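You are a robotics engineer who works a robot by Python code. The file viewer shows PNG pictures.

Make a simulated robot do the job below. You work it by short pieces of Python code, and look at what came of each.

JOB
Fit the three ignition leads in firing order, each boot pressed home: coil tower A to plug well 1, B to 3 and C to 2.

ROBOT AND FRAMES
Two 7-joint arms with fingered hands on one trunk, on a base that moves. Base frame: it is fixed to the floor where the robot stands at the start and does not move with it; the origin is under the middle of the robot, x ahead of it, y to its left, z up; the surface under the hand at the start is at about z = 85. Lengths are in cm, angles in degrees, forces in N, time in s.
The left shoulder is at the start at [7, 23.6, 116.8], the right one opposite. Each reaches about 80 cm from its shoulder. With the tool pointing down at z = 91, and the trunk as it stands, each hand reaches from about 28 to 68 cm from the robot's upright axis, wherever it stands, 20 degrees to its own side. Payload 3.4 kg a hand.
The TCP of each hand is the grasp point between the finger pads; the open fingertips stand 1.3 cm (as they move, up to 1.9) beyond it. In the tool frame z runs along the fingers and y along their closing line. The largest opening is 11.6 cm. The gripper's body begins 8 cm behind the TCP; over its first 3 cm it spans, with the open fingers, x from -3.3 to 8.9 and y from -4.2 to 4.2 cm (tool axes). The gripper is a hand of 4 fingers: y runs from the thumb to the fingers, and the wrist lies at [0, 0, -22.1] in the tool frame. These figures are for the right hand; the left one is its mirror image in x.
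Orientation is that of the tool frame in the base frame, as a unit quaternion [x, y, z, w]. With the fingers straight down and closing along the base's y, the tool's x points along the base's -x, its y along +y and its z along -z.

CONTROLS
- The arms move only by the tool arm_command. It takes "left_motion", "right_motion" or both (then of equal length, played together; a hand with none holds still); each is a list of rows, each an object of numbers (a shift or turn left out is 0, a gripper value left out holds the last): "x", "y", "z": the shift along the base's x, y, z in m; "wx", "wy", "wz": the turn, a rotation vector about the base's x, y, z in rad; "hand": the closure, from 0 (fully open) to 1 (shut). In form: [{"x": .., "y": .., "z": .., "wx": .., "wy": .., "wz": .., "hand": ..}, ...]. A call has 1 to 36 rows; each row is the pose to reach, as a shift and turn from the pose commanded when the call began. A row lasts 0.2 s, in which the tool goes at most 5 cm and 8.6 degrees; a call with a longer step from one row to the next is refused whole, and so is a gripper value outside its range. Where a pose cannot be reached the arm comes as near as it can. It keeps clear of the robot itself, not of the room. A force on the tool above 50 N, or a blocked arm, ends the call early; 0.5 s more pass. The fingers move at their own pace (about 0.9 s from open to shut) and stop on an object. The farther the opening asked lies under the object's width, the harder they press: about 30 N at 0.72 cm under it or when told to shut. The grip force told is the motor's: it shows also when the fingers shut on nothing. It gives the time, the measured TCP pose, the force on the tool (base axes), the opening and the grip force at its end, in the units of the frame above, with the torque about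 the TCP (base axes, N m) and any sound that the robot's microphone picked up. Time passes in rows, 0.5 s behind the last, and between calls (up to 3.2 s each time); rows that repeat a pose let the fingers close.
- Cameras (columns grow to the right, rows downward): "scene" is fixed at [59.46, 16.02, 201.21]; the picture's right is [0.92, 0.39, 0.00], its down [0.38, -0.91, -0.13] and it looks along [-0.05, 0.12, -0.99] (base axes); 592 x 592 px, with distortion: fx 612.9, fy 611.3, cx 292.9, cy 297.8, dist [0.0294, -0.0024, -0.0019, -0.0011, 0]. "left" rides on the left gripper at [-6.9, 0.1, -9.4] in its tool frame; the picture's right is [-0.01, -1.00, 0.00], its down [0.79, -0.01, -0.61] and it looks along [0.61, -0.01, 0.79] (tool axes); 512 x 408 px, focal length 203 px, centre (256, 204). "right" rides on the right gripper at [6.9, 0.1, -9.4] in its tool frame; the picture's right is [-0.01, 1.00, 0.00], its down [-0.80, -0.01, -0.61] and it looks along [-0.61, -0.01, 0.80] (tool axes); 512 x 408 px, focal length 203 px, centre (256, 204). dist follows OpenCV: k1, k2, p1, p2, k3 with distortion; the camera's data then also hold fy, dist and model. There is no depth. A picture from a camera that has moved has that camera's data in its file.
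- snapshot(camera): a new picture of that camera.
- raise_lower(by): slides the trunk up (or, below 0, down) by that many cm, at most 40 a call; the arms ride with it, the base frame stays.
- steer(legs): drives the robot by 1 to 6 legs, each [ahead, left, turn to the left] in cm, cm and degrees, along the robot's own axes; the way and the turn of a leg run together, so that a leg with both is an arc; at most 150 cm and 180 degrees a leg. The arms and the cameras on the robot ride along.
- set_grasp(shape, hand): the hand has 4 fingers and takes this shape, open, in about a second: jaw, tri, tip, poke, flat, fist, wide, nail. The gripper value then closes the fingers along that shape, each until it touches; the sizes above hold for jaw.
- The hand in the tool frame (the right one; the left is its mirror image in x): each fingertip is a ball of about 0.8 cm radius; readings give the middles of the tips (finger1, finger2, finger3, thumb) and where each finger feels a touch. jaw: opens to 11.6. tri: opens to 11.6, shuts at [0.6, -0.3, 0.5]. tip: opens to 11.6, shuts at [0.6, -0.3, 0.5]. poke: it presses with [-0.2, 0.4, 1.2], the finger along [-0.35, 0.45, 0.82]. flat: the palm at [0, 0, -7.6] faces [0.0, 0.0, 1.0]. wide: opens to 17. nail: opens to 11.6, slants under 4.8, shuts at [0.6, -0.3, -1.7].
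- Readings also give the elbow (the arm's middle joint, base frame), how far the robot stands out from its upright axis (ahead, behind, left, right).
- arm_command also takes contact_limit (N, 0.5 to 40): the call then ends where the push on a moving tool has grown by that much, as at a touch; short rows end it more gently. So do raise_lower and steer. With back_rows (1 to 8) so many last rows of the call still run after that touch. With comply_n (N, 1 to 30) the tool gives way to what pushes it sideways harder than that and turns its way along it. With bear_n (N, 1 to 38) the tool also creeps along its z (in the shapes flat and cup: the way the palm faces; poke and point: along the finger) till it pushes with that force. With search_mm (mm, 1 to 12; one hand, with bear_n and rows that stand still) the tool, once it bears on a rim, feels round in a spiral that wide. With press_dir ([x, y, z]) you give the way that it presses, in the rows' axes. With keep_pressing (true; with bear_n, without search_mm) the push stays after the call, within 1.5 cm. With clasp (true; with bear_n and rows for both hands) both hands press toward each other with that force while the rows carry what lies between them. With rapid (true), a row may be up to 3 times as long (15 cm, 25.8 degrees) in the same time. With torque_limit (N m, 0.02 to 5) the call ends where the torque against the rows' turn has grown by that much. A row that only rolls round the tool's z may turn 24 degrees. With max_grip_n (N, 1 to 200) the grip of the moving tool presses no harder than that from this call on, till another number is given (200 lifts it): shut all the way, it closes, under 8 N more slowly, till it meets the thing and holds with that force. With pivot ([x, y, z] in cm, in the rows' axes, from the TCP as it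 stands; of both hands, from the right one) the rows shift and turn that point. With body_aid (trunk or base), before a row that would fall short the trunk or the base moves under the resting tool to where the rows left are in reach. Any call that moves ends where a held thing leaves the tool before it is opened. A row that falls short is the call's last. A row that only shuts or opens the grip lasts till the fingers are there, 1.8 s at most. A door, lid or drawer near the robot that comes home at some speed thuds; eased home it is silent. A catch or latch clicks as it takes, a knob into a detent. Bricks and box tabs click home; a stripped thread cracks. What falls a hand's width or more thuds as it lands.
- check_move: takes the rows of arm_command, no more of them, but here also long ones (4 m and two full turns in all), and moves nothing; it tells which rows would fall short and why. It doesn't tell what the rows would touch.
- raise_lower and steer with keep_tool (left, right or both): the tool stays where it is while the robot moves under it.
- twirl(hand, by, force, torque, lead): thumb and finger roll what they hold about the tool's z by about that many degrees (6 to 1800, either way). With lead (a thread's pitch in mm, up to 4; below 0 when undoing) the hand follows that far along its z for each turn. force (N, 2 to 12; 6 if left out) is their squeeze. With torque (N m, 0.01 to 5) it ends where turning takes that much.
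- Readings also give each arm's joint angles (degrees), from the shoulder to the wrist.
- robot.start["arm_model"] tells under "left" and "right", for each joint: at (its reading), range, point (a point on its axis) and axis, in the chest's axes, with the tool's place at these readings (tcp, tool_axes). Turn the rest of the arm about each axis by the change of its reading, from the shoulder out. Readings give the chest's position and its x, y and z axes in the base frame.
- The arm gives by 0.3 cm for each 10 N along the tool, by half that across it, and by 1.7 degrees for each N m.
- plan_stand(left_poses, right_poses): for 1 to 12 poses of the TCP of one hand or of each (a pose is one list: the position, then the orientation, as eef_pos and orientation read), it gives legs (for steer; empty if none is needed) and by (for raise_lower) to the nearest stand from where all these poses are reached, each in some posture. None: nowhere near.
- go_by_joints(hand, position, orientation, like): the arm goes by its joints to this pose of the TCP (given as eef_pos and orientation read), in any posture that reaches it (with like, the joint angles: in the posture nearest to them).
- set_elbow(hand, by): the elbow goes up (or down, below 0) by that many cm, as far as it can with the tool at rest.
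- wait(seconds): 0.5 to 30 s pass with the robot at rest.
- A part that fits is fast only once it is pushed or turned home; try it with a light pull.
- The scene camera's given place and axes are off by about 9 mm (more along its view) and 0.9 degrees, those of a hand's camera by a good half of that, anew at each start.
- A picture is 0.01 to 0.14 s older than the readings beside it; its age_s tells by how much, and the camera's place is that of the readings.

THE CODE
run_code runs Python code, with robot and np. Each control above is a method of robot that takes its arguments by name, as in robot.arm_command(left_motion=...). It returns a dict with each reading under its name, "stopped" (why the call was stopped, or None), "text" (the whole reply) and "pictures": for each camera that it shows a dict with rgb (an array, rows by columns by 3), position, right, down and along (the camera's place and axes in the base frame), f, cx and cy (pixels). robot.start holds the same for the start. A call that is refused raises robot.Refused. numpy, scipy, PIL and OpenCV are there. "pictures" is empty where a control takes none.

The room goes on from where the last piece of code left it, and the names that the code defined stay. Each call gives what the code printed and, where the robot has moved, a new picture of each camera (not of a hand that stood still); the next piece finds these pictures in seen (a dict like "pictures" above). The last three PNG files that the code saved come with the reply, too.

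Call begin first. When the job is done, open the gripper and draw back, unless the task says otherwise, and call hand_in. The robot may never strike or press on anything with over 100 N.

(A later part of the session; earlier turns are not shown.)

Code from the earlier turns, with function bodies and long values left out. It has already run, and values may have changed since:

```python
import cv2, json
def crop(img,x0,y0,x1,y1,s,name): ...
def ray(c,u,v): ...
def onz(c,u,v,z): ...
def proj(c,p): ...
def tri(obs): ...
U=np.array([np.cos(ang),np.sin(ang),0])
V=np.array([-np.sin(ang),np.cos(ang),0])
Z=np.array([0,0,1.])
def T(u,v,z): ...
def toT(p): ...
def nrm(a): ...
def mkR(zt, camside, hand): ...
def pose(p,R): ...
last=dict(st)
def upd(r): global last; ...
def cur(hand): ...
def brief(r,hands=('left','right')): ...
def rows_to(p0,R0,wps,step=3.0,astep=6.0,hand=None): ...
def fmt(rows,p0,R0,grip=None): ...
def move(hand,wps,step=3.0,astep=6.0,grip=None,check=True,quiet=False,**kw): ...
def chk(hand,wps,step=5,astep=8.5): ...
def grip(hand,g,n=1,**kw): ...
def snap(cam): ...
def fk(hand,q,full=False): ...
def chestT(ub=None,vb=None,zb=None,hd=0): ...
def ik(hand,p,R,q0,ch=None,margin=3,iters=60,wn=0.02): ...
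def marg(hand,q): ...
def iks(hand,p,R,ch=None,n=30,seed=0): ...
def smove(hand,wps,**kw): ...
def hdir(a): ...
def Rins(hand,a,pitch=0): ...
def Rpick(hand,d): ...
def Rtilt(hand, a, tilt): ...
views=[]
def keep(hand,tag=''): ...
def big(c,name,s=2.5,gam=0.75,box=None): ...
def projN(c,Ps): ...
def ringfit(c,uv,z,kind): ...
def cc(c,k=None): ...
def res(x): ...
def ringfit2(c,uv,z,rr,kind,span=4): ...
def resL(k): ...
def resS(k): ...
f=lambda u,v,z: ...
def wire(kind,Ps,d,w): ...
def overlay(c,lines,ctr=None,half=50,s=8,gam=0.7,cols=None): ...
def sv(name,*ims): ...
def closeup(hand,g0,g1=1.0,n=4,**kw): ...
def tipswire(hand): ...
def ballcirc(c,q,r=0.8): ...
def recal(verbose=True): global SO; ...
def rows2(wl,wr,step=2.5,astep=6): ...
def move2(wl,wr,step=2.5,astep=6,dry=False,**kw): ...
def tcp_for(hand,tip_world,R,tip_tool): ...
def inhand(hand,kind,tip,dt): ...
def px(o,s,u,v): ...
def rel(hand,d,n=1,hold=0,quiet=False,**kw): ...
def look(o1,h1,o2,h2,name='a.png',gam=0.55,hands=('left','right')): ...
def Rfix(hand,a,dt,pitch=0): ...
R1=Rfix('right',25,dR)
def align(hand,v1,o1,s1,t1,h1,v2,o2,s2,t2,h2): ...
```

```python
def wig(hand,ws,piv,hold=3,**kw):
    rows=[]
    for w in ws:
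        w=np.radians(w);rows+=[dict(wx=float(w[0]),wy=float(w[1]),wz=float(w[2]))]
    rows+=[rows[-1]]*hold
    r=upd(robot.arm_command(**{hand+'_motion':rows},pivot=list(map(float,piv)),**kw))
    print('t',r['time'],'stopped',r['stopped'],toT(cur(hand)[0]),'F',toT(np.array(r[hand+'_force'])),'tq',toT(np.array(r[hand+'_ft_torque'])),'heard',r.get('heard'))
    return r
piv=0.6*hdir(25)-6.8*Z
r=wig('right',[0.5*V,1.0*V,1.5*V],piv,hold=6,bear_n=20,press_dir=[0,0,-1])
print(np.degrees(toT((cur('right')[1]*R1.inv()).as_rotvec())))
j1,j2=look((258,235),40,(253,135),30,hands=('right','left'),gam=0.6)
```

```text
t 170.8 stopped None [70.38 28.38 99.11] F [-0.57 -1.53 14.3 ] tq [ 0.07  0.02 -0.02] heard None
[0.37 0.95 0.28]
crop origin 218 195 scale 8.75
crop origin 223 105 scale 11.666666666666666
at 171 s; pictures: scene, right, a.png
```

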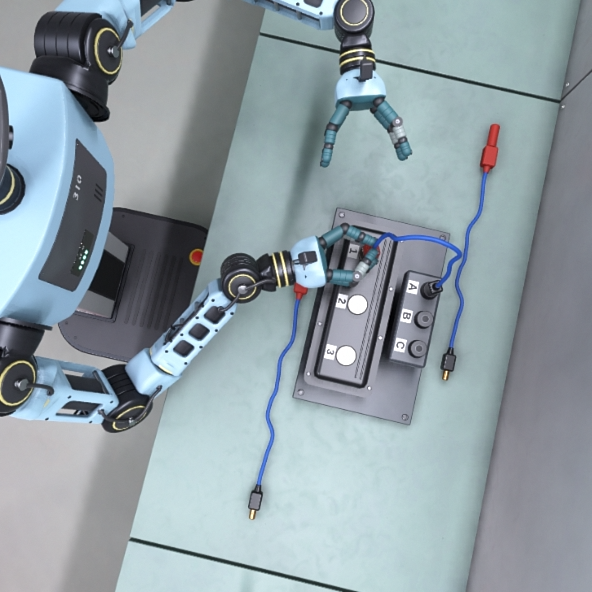

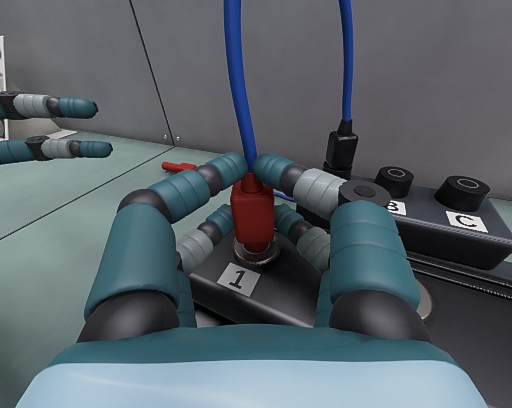

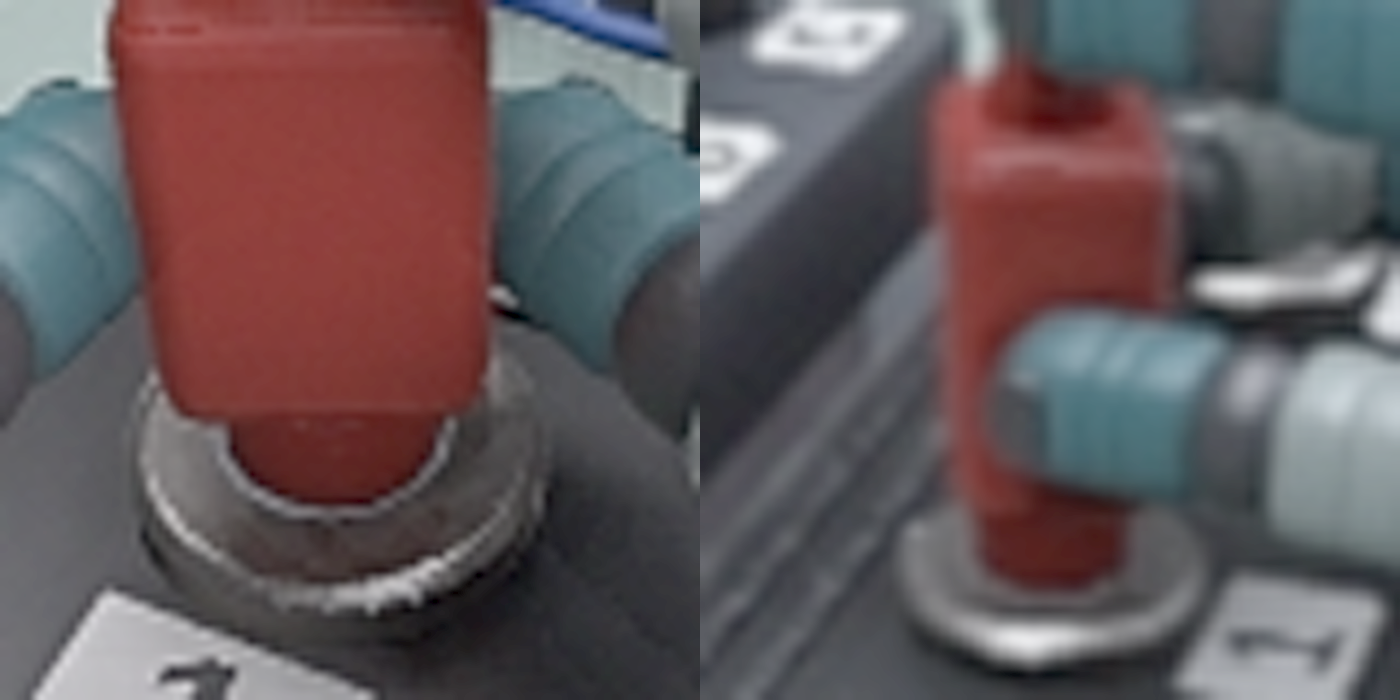

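```python
piv=0.6*hdir(25)-6.3*Z
r=wig('right',[0.3*U+0.25*V,0.6*U+0.5*V],piv,hold=12,bear_n=28,press_dir=[0,0,-1])
print(np.degrees(toT((cur('right')[1]*R1.inv()).as_rotvec())),r['right_touch'],toT(np.array(last['right_elbow'])))
j1,j2=look((258,235),40,(253,135),30,hands=('right','left'),gam=0.6)
```

```text
t 173.9 stopped None [70.32 28.51 98.13] F [ 2.3  -0.19 28.2 ] tq [-0.01 -0.04 -0.04] heard snap
[0.92 0.54 0.12] [[1.73, 0.17, 0.29], [-1.93, 1.23, 0.48], [-1.74, -1.36, 0.38], [1.62, -0.61, 0.31]] [32.59 -5.23 91.18]
crop origin 218 195 scale 8.75
crop origin 223 105 scale 11.666666666666666
at 174 s; pictures: scene, right, a.png
```

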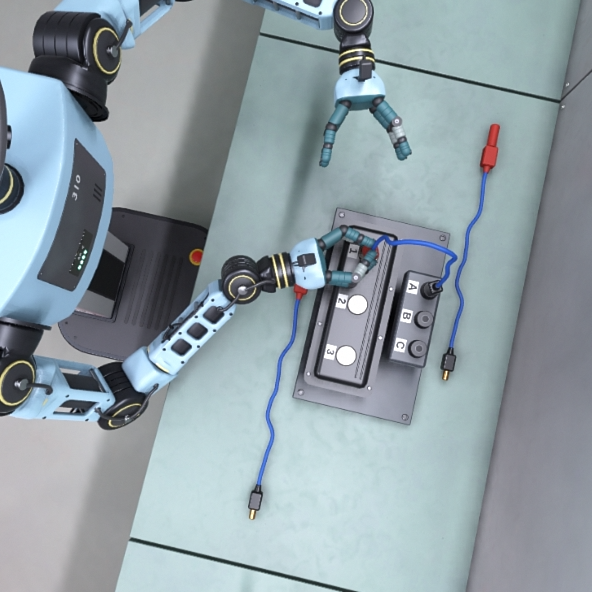

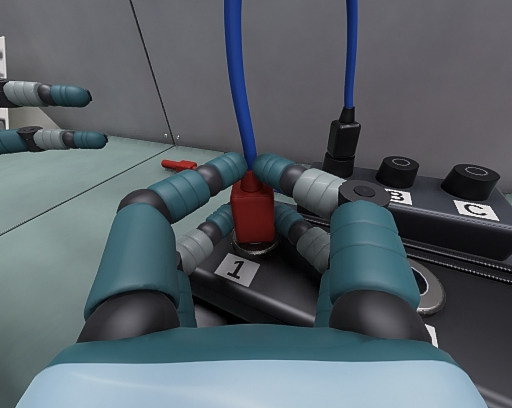

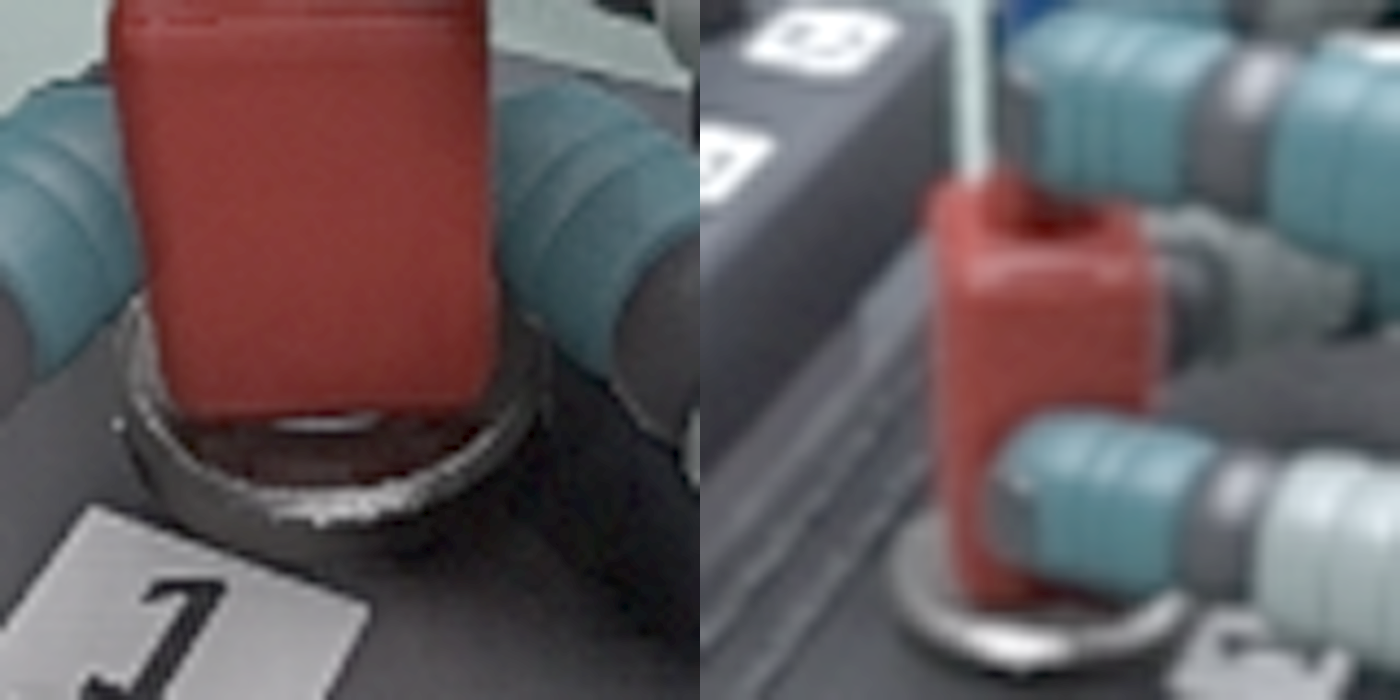

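```python
def pulltest(hand,f=4.0):
    z0=cur(hand)[0][2];tot=0
    for i in range(12):
        F=last[hand+'_force'][2]
        if F<-f or cur(hand)[0][2]-z0>0.6:break
        d=0.45 if F>12 else 0.2 if F>3 else 0.12
        r=rel(hand,d*Z,hold=2,quiet=True);print('  z',round(cur(hand)[0][2],2),'F',r[hand+'_force'],r.get('heard'))
    r=rel(hand,-0.3*Z,hold=2,quiet=True);print('  back z',round(cur(hand)[0][2],2),'F',r[hand+'_force'])
def release(hand,g=0.64,back=6,up=0.4):
    r=upd(robot.arm_command(**{hand+'_motion':[dict(hand=float(x)) for x in (0.8,(0.8+g)/2,g,g)]}));print('opened',r[hand+'_width'],r[hand+'_force'],r.get('heard'))
    p,R=cur(hand);zt=R.apply([0,0,1]);zt[2]=0
    return move(hand,[(p-back*nrm(zt)+up*Z,None)],step=1.0,contact_limit=5)
pulltest('right')
r=release('right')
```

```text
z 98.15 F [0.1, -0.8, 21.0] None
  z 98.29 F [-2.3, 0.1, 9.1] None
  z 98.3 F [-2.9, 1.1, 6.6] None
  z 98.32 F [-4.8, -0.8, 1.4] None
  z 98.14 F [-4.0, -2.5, 0.2] None
  z 98.15 F [-2.8, -1.0, -1.4] None
  z 98.16 F [-2.6, -0.5, -4.9] None
  back z 98.14 F [-3.1, 0.6, 1.7]
opened 4.1 [0.4, 0.7, 0.4] None
t 184.2 stopped: None
  right T [65.01 25.85 98.58] F [-0.1, -0.2, -0.1] tq [0.03, 0.02, -0.02] w 4.14 g 0.1 q [10.8, 14.6, -52.5, 118.3, -40.7, -40.7, 145.8]
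   right joints allow a turn about the tool's z of : [70.0, -360.0]
  err [-0.11  0.01 -0.02] 0.08
at 184 s; pictures: scene, right
```

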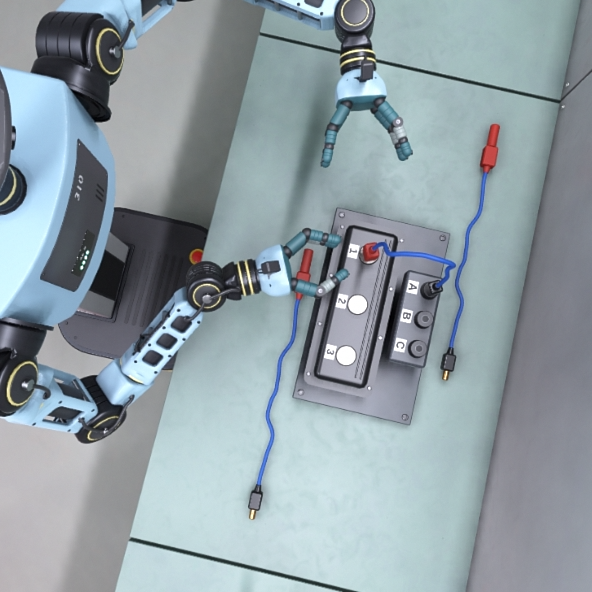

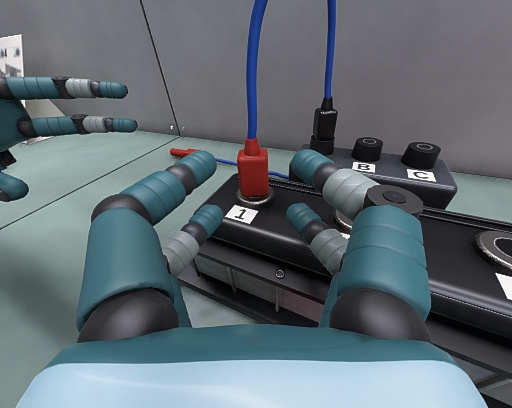

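```python
a=keep('right');big(views[a],'a.png',8,0.6,(290,85,400,175))
sc=snap('scene');big(sc,'b.png',5,0.8,(280,200,480,400))
print('flange screws',toT(tri([(cc(views[0]),605/2.5,288/2.5),(cc(views[1]),614/2.5,594/2.5),(cc(views[4]),218,52)])[0]))
print('cover corner',toT(tri([(cc(views[0]),712/2.5,398/2.5),(cc(views[1]),805/2.5,628/2.5)])[0]))
print('flange corner',toT(tri([(cc(views[0]),690/2.5,446/2.5),(cc(views[1]),797/2.5,680/2.5)])[0]))
print('plate corner',toT(np.array([62.3,11.82,85.72])))
print('coil corner',toT(tri([(cc(views[0]),847/2.5,197/2.5),(cc(views[1]),757/2.5,373/2.5)])[0]),toT(onz(cc(views[3]),338,283,94)),toT(onz(cc(views[3]),332,145,94)))
```

```text
flange screws [65.14 15.13 91.07]
cover corner [66.47  6.16 93.25]
flange corner [64.6   4.91 89.82]
plate corner [63.4   1.15 85.72]
coil corner [78.44 11.81 93.37] [83.97 11.65 94.  ] [85.23 27.1  94.  ]
at 184 s; pictures: a.png, b.png
```

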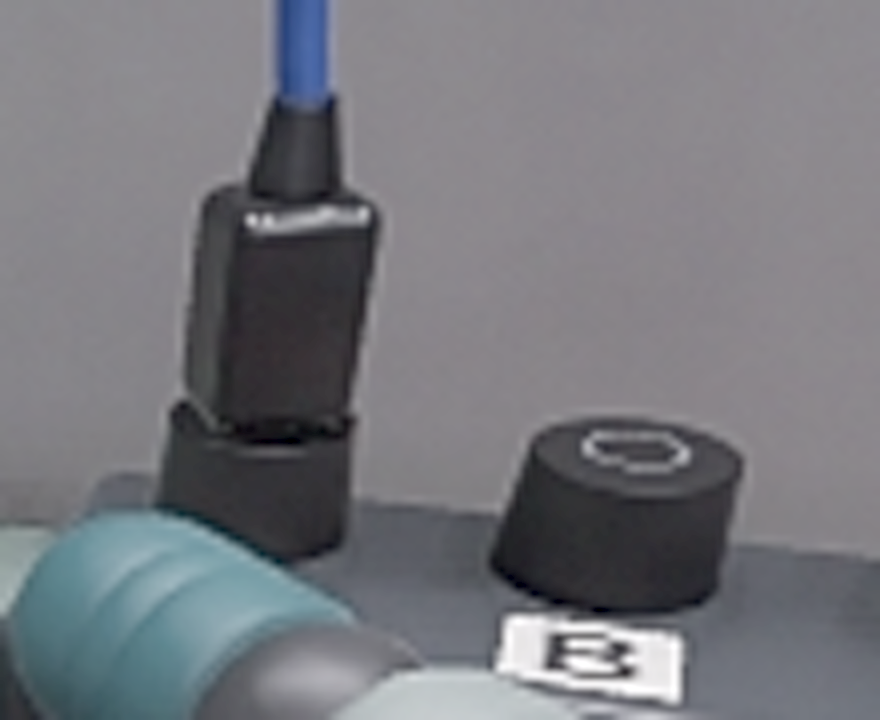

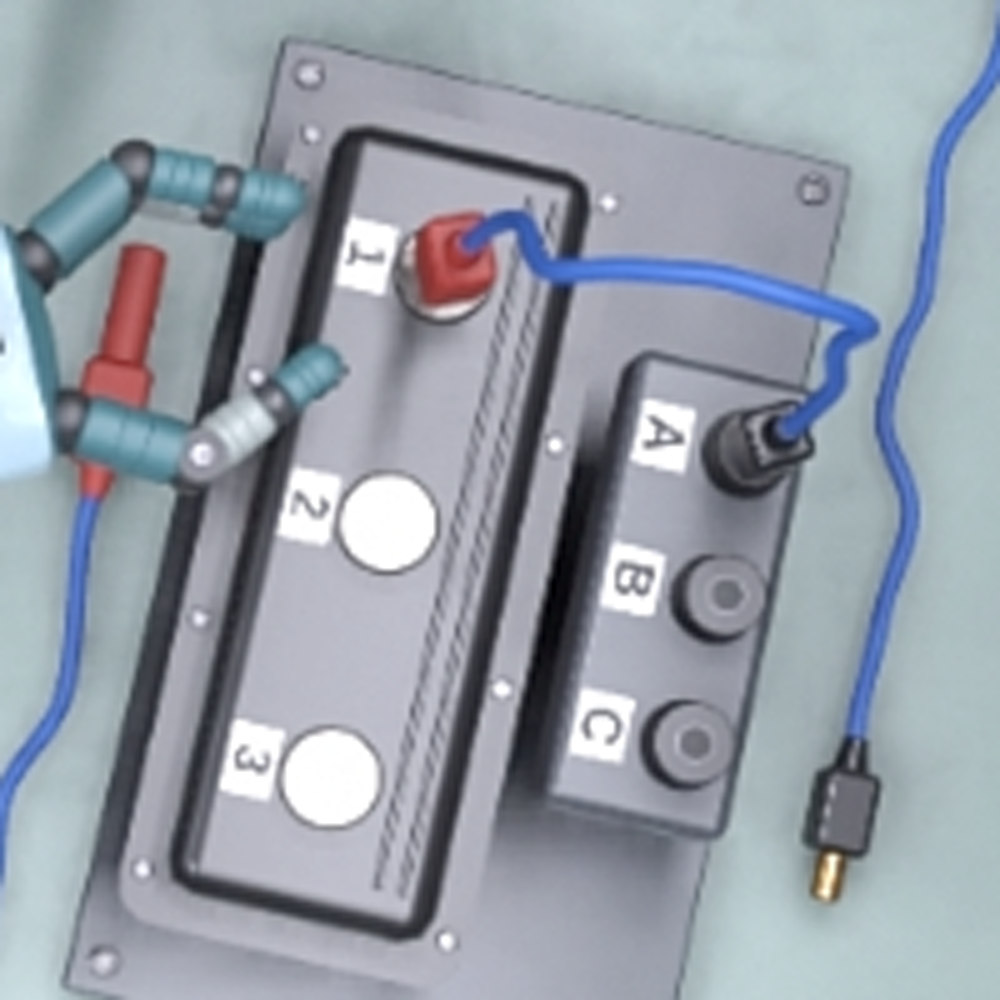

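```python
w=[(T(62,18,103),None),(T(60,4,104),Rtilt('right',60,50)),(T(60.9,-15.9,96),Rpick('right',-V)),(T(60.9,-15.9,90.5),None)]
w[-1]=(w[-1][0],Rpick('right',-V))
r=smove('right',w,grip=0.6,step=3,astep=5)
if r:
    a=keep('right')
    sv('a.png',overlay(views[a],wire('blk',T(60.92,-19.56,86.0),-V,U),half=60,s=7))
```

```text
NOT MOVED: right hand would fall short: row 5 (row 5: joint 4 at its end (1 is at the shoulder); short by 2.2 cm and 7.0 degrees; another posture of the arm reaches the last pose; with body_aid the robot looks for a place from which the rows are in reach)
right fingertips at the last pose, as now bent (base frame): [[65.4, -3.1, 90.1], [66.0, -6.8, 90.1], [60.3, -7.8, 90.2], [59.6, -4.1, 90.0]]
at 184 s; pictures: scene
```

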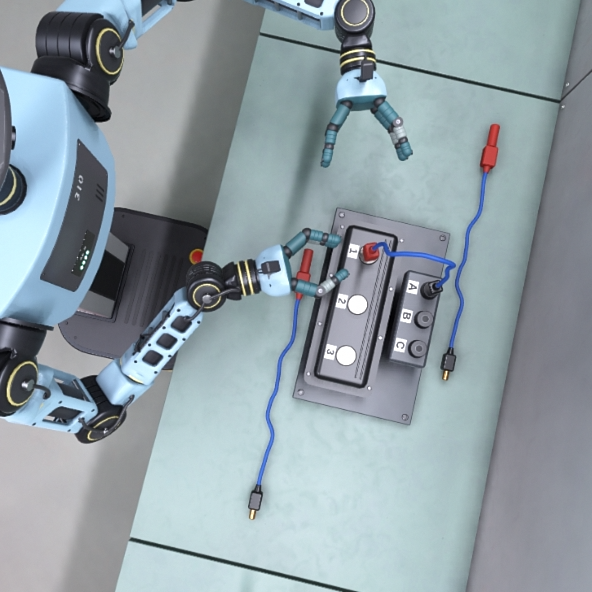

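```python
w=[(T(63,22,102),Rtilt('right',35,88)),(T(64,12,104),Rtilt('right',70,75)),(T(62,-2,103),Rtilt('right',85,40)),(T(60.9,-15.9,96),Rpick('right',-V)),(T(60.9,-15.9,90.5),Rpick('right',-V))]
r=smove('right',w,grip=0.6,step=3,astep=5)
if r:
    a=keep('right')
    sv('a.png',overlay(views[a],wire('blk',T(60.92,-19.56,86.0),-V,U),half=60,s=7))
```

```text
t 191.9 stopped: None
  right T [ 61.09 -15.95  90.45] F [0.5, 0.0, 0.5] tq [-0.01, 0.01, 0.02] w 4.56 g 0.0 q [61.6, 71.1, -62.9, 103.2, 81.2, -91.9, 30.3]
   right joints allow a turn about the tool's z of : [140.0, -200.0]
  err [ 0.19 -0.02 -0.05] 0.31
crop origin 194 129 scale 7
at 192 s; pictures: scene, right, a.png
```

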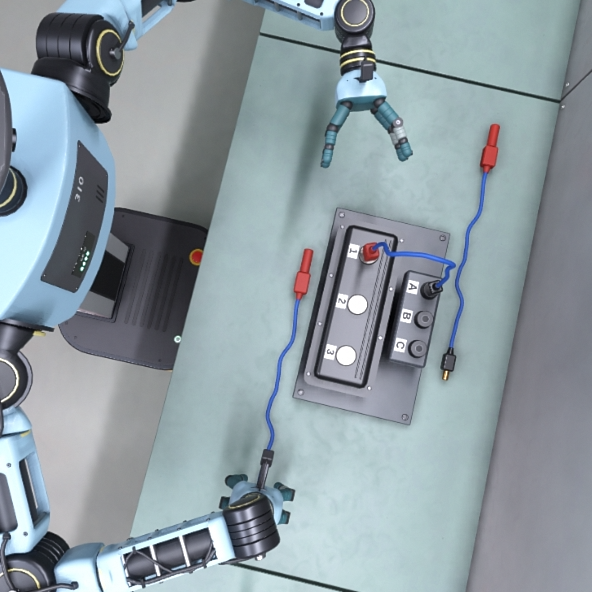

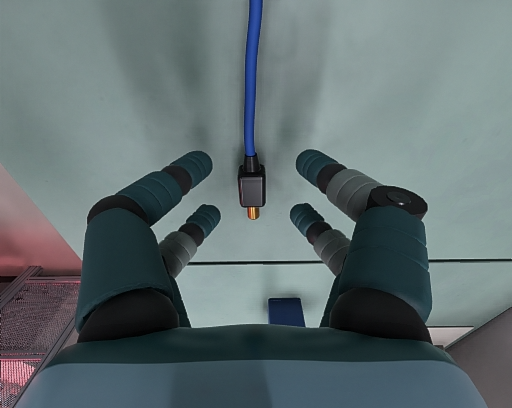

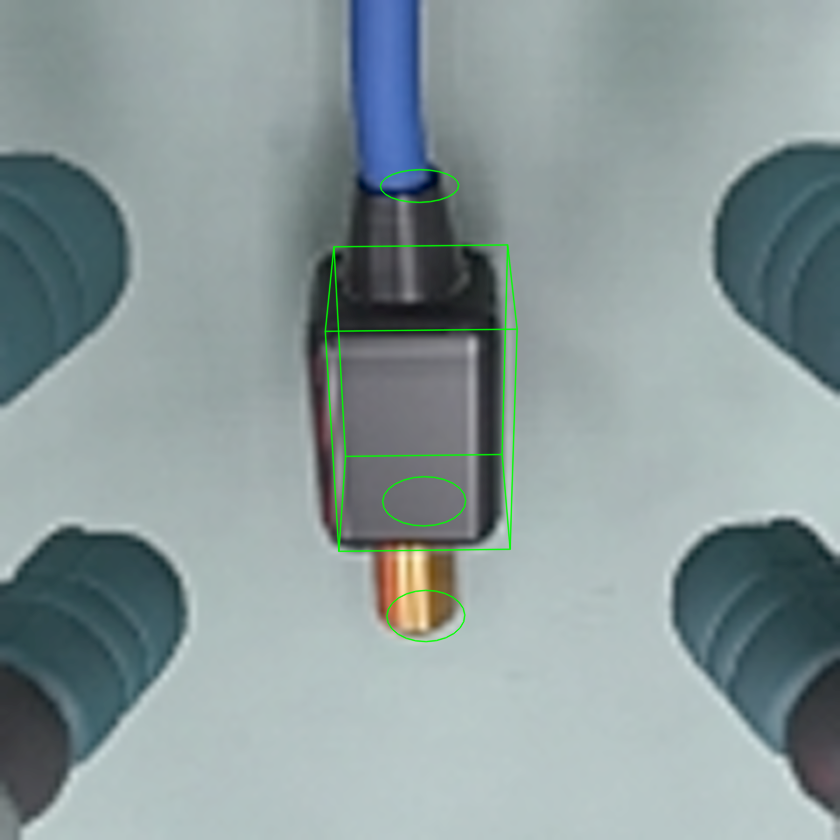

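```python
d=hdir(-89);Rp=Rpick('right',d)
r=smove('right',[(T(60.72,-15.8,88.5),Rp)],grip=0.7)
r=smove('right',[(T(60.72,-15.8,86.42),Rp)],step=0.7,contact_limit=6)
p=cur('right')[0];e=T(60.72,-15.8,86.42)-p
if np.linalg.norm(e)>0.15: r=rel('right',e)
a=keep('right')
r=closeup('right',0.7)
b=keep('right')
W=wire('blk',T(60.79,-19.52,86.0),d,U)
sv('a.png',overlay(views[a],W,half=60,s=6),overlay(views[b],W,half=60,s=6))
p,R=cur('right');tipR=R.inv().apply(T(60.79,-19.52,86.0)+1.87*d-p);print(tipR)
```

```text
t 192.8 stopped: None
  right T [ 60.53 -15.82  88.55] F [-0.2, -0.3, -0.7] tq [-0.02, 0.02, -0.02] w 3.33 g 0.1 q [59.5, 71.2, -63.9, 103.7, 80.0, -89.3, 29.3]
   right joints allow a turn about the tool's z of : [140.0, -200.0]
  err [-0.18 -0.06  0.05] 0.12
t 194.2 stopped: None
  right T [ 60.86 -15.74  86.46] F [1.1, -0.1, -0.3] tq [0.02, -0.02, 0.0] w 3.44 g 0.1 q [57.5, 70.3, -64.8, 102.4, 78.4, -86.7, 29.0]
   right joints allow a turn about the tool's z of : [140.0, -200.0]
  err [0.13 0.08 0.04] 0.21
t 194.7 stopped None [ 60.65 -15.71  86.5 ] F [-0.3   0.05 -0.3 ] tq [0.03, -0.01, -0.01] w 3.44 0.1
t 196.4 stopped: None
  right T [ 60.63 -15.73  86.49] F [-0.6, 0.4, -0.2] tq [0.0, 0.01, 0.0] w 1.91 g 29.8 q [57.4, 70.6, -64.8, 102.6, 78.5, -86.6, 29.1]
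   left_mean force : [0.08, 0.11, -0.11]
   right_mean force : [0.08, 0.22, 0.06]
   right_touch : [None, [-1.92, 1.18, 0.31], [-1.96, -1.11, 0.29], None]
   right joints allow a turn about the tool's z of : [140.0, -200.0]
[[1.87, 0.87, 0.08], [-1.85, 1.56, 0.26], [-1.91, -1.65, 0.33], [1.7, -1.09, 0.16]]
crop origin 195 164 scale 6
crop origin 195 164 scale 6
[-5.66  0.08  0.5 ]
at 196 s; pictures: scene, right, a.png
```

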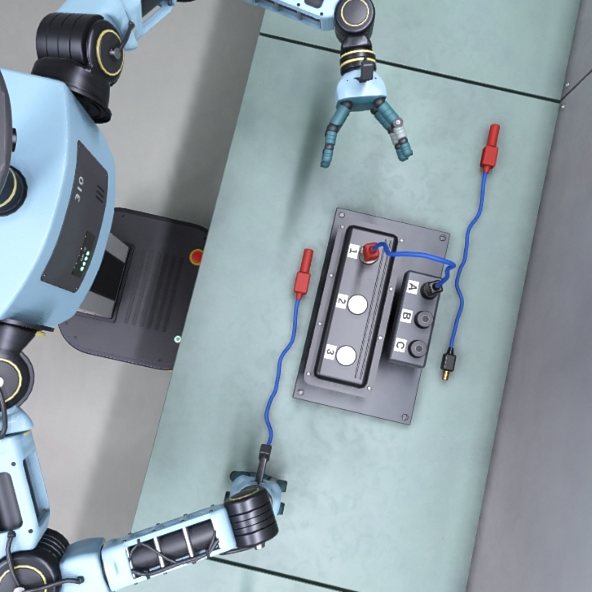

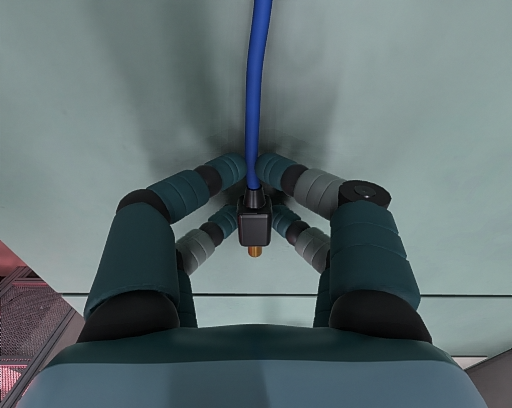

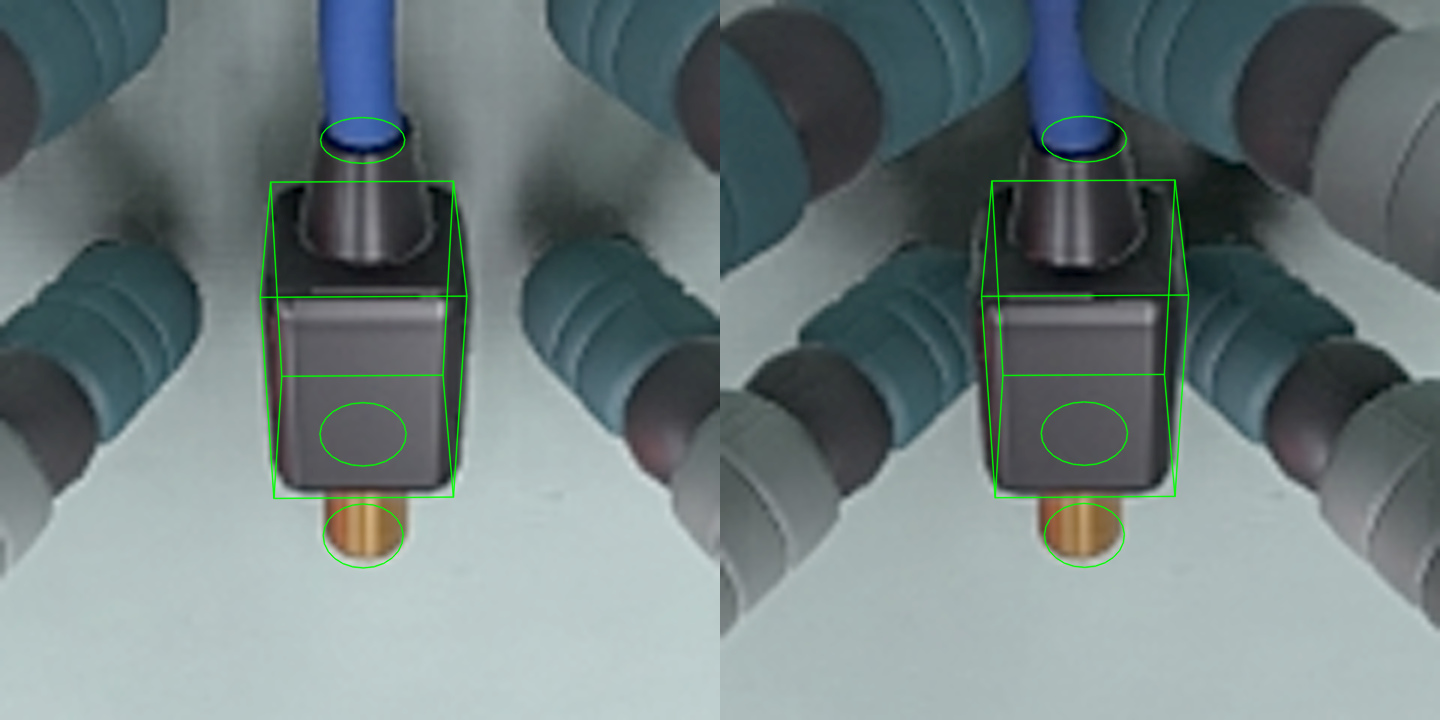

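```python
tipR=np.array([-5.58,0.02,0.5]);dR=np.array([-1,0,0.])
r=smove('right',[(T(60.5,-15,90),None),(T(50,-12,95),Rpick('right',hdir(-100))),(T(41,-14,96),Rpick('right',hdir(-115))),(T(39,-22,95),Rpick('right',hdir(-115)))],step=1.2,astep=4)
```

```text
NOT MOVED: right hand would fall short: row 6, 7 (row 6: joint 4 at its end (1 is at the shoulder); short by 2.7 cm and 4.0 degrees; another posture of the arm reaches the last pose; with body_aid the robot looks for a place from which the rows are in reach)
right fingertips at the last pose, as now bent (base frame): [[43.5, -13.6, 94.9], [43.1, -17.4, 94.7], [40.2, -16.6, 94.6], [41.6, -13.2, 94.8]]
at 196 s; pictures: scene
```

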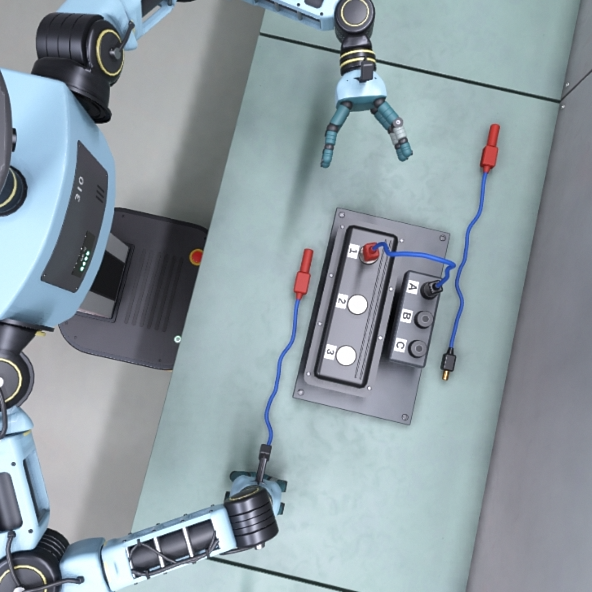

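```python
r=smove('right',[(T(60.5,-15,90),None),(T(52,-13,95),Rtilt('right',82,15)),(T(44,-16,96),Rtilt('right',75,25)),(T(41,-23,95),Rtilt('right',72,25))],step=1.2,astep=4)
```

```text
t 202.6 stopped: None
  right T [ 41.04 -23.21  95.01] F [-0.6, 0.0, -0.5] tq [-0.05, -0.02, 0.03] w 1.91 g 30.0 q [61.8, 129.5, -78.0, 123.5, 126.0, -68.2, 3.4]
   right_touch : [None, [-1.92, 1.08, 0.25], [-1.91, -1.12, 0.38], None]
   right joints allow a turn about the tool's z of : [200.0, -180.0]
  err [ 0.07 -0.2   0.01] 0.36
at 203 s; pictures: scene, right
```

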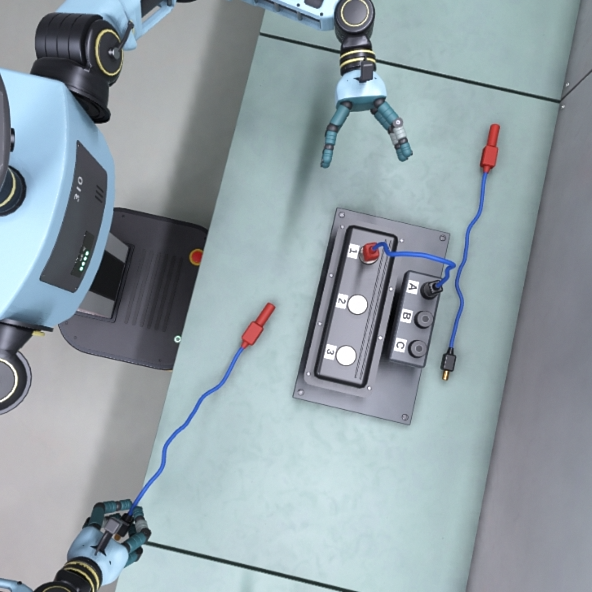

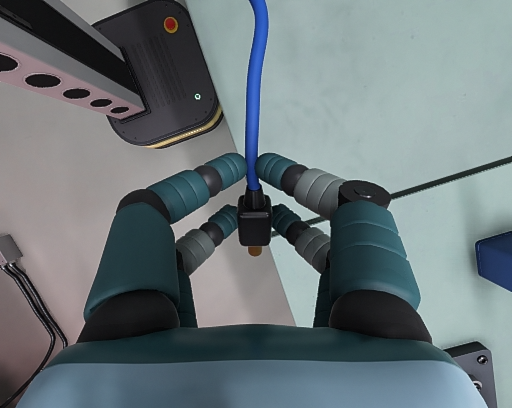

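```python
def redmask(c):
    im=c['rgb'].astype(float);return (im[...,0]>1.45*im[...,1])&(im[...,0]>1.45*im[...,2])&(im[...,0]>50)
def findred(c,near,z=86.3):
    m=redmask(c).astype(np.uint8);n,lab,stt,cen=cv2.connectedComponentsWithStats(m)
    q=proj(cc(c),near);ids=[i for i in range(1,n) if stt[i,4]>60];i=min(ids,key=lambda i:np.linalg.norm(cen[i]-q))
    vs,us=np.nonzero(lab==i);c2=cc(c)
    Pp=np.array([onz(c2,u,v,z) for u,v in zip(us,vs)]);m0=Pp.mean(0)
    d=np.linalg.svd(Pp-m0,full_matrices=False)[2][0];s_=(Pp-m0)@d
    if s_.max()<-s_.min():d=-d;s_=-s_
    return m0,d,s_.min(),s_.max()
def scene():
    c=dict(snap('scene'));c['hand']='scene';return c
sc=scene()
m0,d,s0,s1=findred(sc,T(53,11,86));print(toT(m0),toT(d),s0,s1)
if d@V<0:d=-d;s0,s1=-s1,-s0
Ps=m0+d*((s0+s1)/2+4.8-4.5);Ps[2]=86.05
hd=np.degrees(np.arctan2(d@V,d@U));print('shoulder',toT(Ps),hd)
Rp=Rpick('left',d);pg=Ps-3.6*d
w=[(T(58,42,104),Rtilt('left',-80,55)),(T(54,25,102),Rtilt('left',-100,20)),(pg+9*Z,Rp),(pg+4.5*Z,Rp)]
r=smove('left',w,grip=0.55,step=3,astep=5)
if r:
    a=keep('left')
    sv('a.png',overlay(views[a],wire('red',Ps,d,np.cross(d,Z)),half=70,s=6))
```

```text
[53.93 12.46 86.3 ] [ 0.36  0.93 -0.  ] -4.567814397944609 5.039283111795987
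shoulder [54.12 12.96 86.05] 68.88096224876747
t 208.5 stopped: None
  left T [52.94  9.6  90.54] F [-0.4, 0.2, 0.1] tq [-0.02, 0.01, 0.0] w 5.14 g 0.1 q [75.2, -1.9, -82.5, 87.8, 74.8, -97.2, 66.5]
   right_touch : [None, [-1.9, 1.16, 0.31], [-1.94, -1.08, 0.34], None]
   left joints allow a turn about the tool's z of : [240.0, -110.0]
  err [ 0.11  0.02 -0.01] 0.27
crop origin 182 120 scale 6
at 209 s; pictures: scene, left, a.png
```

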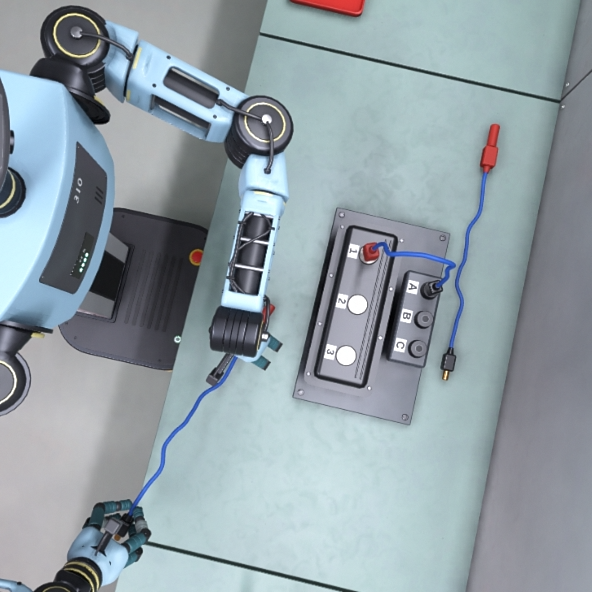

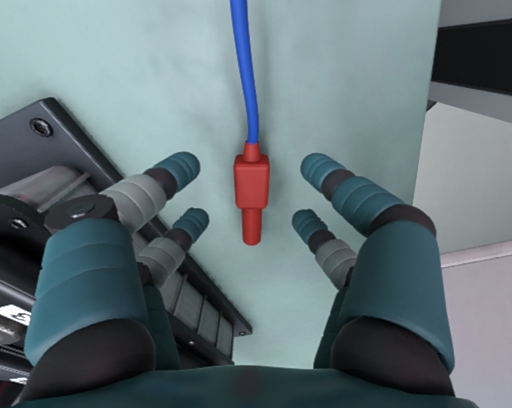

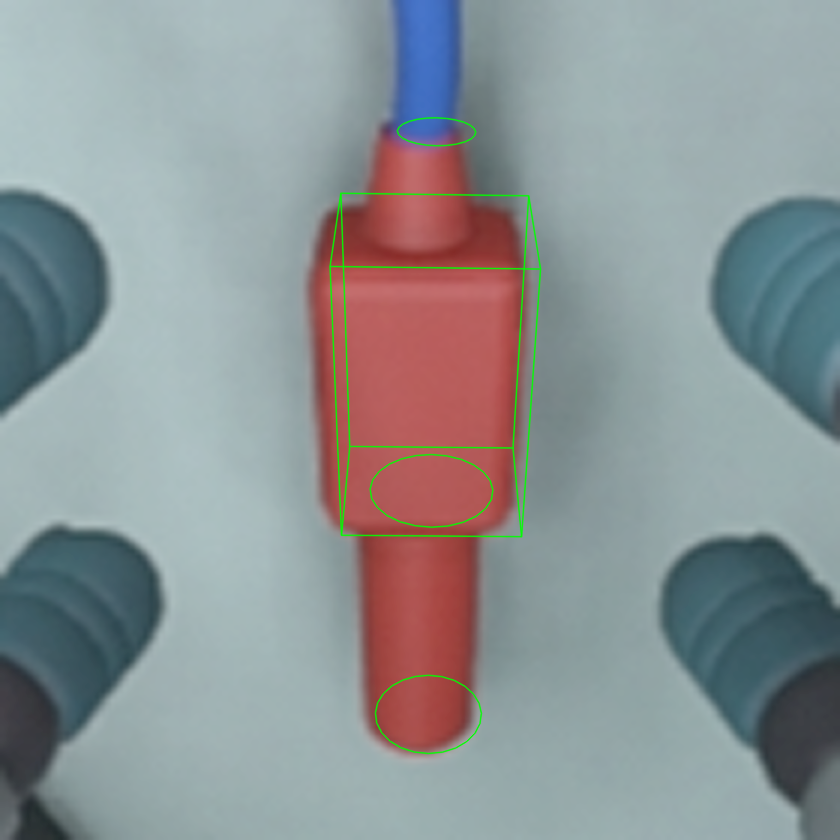

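```python
side=np.cross(d,Z);Ps=Ps+0.18*side;pg=Ps-3.6*d;pg[2]=86.5
r=smove('left',[(pg+2.5*Z,Rp)],grip=0.67)
r=smove('left',[(pg-0.12*U,Rp)],step=0.7,contact_limit=6)
e=pg-cur('left')[0]
if np.linalg.norm(e)>0.17: r=rel('left',e)
a=keep('left')
r=closeup('left',0.67)
b=keep('left')
W=wire('red',Ps,d,side)
sv('a.png',overlay(views[a],W,half=70,s=5),overlay(views[b],W,half=70,s=5))
p,R=cur('left');tipL=R.inv().apply(Ps+4.5*d-p);print(tipL)
```

```text
t 209.4 stopped: None
  left T [52.96  9.62 88.96] F [-0.8, 0.3, -0.2] tq [0.01, 0.01, -0.04] w 3.2 g 0.1 q [73.7, -1.5, -83.7, 87.7, 73.3, -95.4, 66.2]
   right_touch : [None, [-1.91, 1.07, 0.3], [-1.92, -1.12, 0.35], None]
   left joints allow a turn about the tool's z of : [240.0, -120.0]
  err [-0.05  0.08 -0.04] 0.29
t 210.9 stopped: None
  left T [52.81  9.47 86.67] F [-0.5, 0.8, 0.0] tq [0.02, -0.02, 0.01] w 3.73 g 0.1 q [71.5, -1.9, -85.8, 86.2, 71.2, -93.0, 65.1]
   right_touch : [None, [-1.92, 1.16, 0.29], [-1.88, -1.1, 0.3], None]
   left joints allow a turn about the tool's z of : [240.0, -110.0]
  err [-0.05 -0.08  0.17] 0.54
t 211.5 stopped None [53.08  9.53 86.37] F [-0.8   0.64  0.  ] tq [-0.01, -0.01, 0.0] w 3.73 0.1
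t 213.3 stopped: None
  left T [53.11  9.54 86.37] F [0.6, -0.1, 0.6] tq [0.02, 0.03, -0.07] w 2.17 g 30.2 q [71.4, -1.9, -85.9, 85.8, 71.1, -92.8, 64.7]
   left_mean force : [0.08, -0.12, 0.4]
   left_touch : [[-1.57, 0.22, 0.12], [1.88, 1.25, 0.28], [1.73, -1.47, 0.53], [-1.62, -0.67, 0.2]]
   right_mean force : [-0.08, -0.13, -0.5]
   right_touch : [None, [-1.88, 1.17, 0.27], [-1.87, -1.11, 0.31], None]
   left joints allow a turn about the tool's z of : [240.0, -120.0]
[[-1.86, 0.77, 0.1], [1.92, 1.63, 0.28], [1.86, -1.84, 0.4], [-1.84, -1.23, 0.1]]
crop origin 183 156 scale 5
crop origin 183 156 scale 5
[ 8.05 -0.16  0.3 ]
at 213 s; pictures: scene, left, a.png
```

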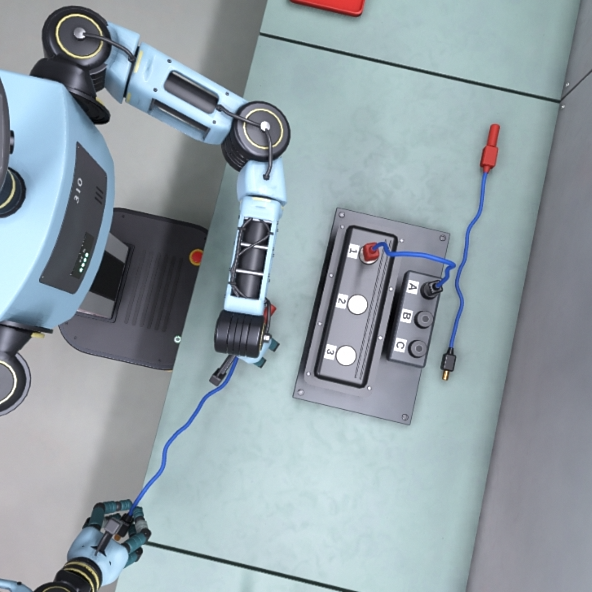

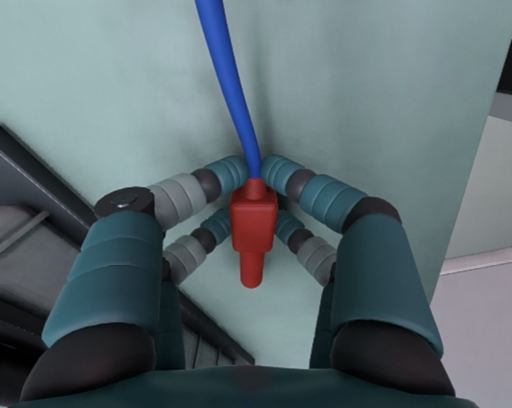

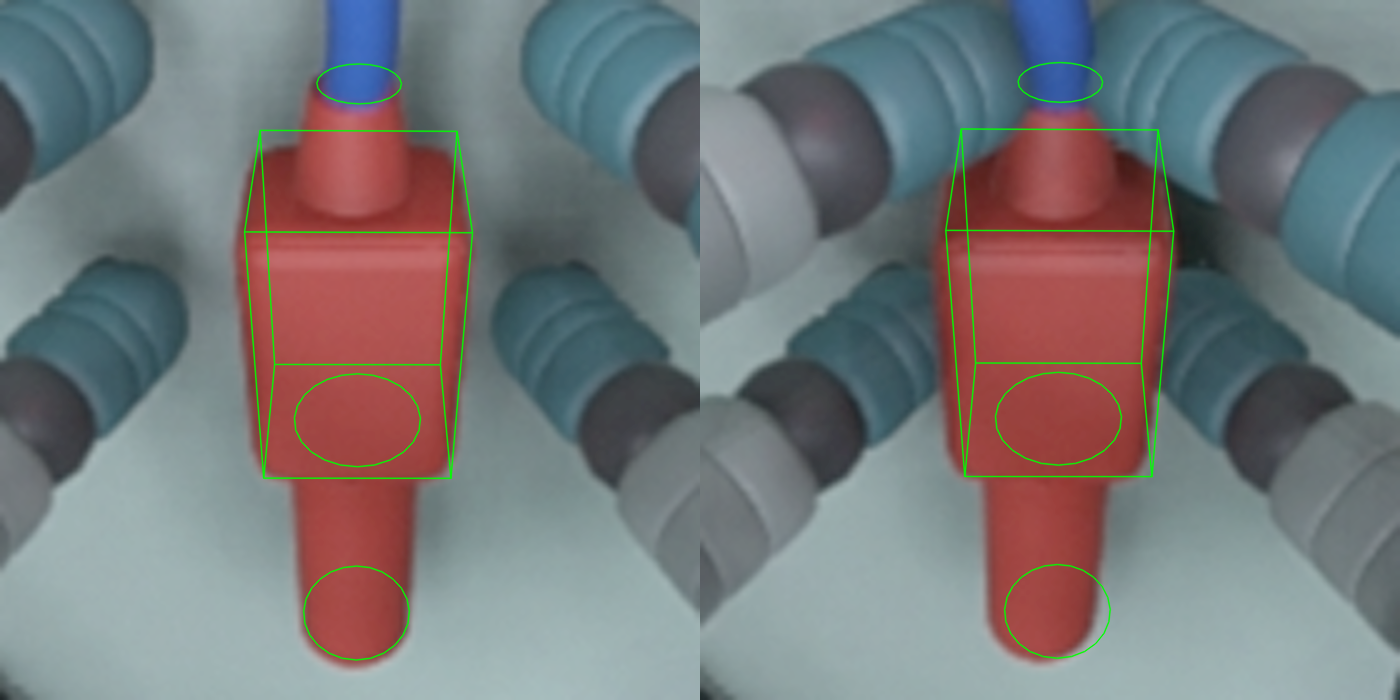

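```python
tipL=np.array([8.05,0.09,0.33]);dL=nrm([1,0.025,0])
r=move2([(T(53,9,90),None),(T(53,11,101),Rtilt('left',-100,40)),(T(57,20,106),Rtilt('left',-70,75))],
        [(T(43,-21,96),None),(T(51,-16,102),Rtilt('right',72,50)),(T(64,-3,107),Rtilt('right',60,88))],step=1.5,astep=4)
print(toT(np.array(r['left_elbow'])),toT(np.array(r['right_elbow'])))
```

```text
NOT MOVED right hand would fall short: row 26, 27 (row 26: joint 3, 5 at its end (1 is at the shoulder); short by 1.1 cm and 2.0 degrees; another posture of the arm reaches the last pose; with body_aid the robot looks for a place from which the rows are in reach)
left fingertips at the last pose, as now bent (base frame): [[53.7, 29.2, 107.9], [54.0, 30.3, 104.1], [51.0, 28.5, 104.1], [52.0, 28.2, 107.9]]
right fingertips at the last pose, as now bent (base frame): [[64.4, 7.9, 108.9], [65.0, 7.7, 105.1], [62.1, 8.8, 105.1], [62.6, 8.6, 108.8]]
Traceback (most recent call last):
  File "code57", line 5, in <module>
    print(toT(np.array(r['left_elbow'])),toT(np.array(r['right_elbow'])))
                       ~^^^^^^^^^^^^^^
TypeError: 'NoneType' object is not subscriptable
at 213 s; pictures: scene
```

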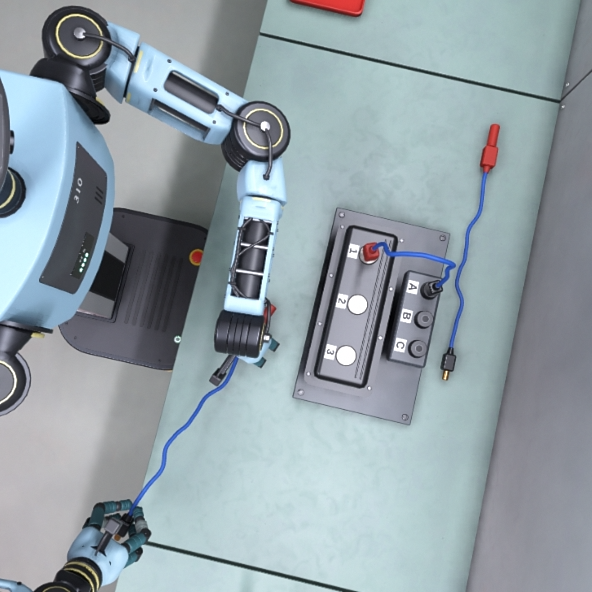

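```python
r=move2([(T(53,9,90),None),(T(53,11,101),Rtilt('left',-100,40)),(T(57,21,106),Rtilt('left',-70,65))],
        [(T(43,-21,96),None),(T(54,-15,102),Rtilt('right',70,40)),(T(68,0,107),Rtilt('right',45,62))],step=1.7,astep=4)
if r: print(toT(np.array(r['left_elbow'])),toT(np.array(r['right_elbow'])))
```

```text
t 219.4 stopped: None
  left T [ 56.87  21.25 106.1 ] F [0.6, 0.2, -0.3] tq [0.02, 0.05, 0.01] w 2.14 g 29.9 q [39.6, 52.1, -38.4, 134.3, 79.7, -50.2, 83.9]
  right T [ 68.06   0.15 106.96] F [0.0, -0.8, -1.1] tq [0.02, -0.03, 0.03] w 1.9 g 29.9 q [62.6, 82.3, -59.3, 122.1, 98.6, -33.0, 78.7]
   left_touch : [[-1.6, 0.22, 0.2], [1.86, 1.05, 0.31], [1.96, -1.49, 0.41], [-1.63, -0.73, 0.17]]
   right_touch : [None, [-1.87, 1.08, 0.29], [-1.89, -1.1, 0.33], None]
   left joints allow a turn about the tool's z of : [260.0, -90.0]
   right joints allow a turn about the tool's z of : [90.0, -250.0]
[ 35.76  63.98 103.96] [ 28.77 -30.04 114.78]
at 219 s; pictures: scene, right, left
```

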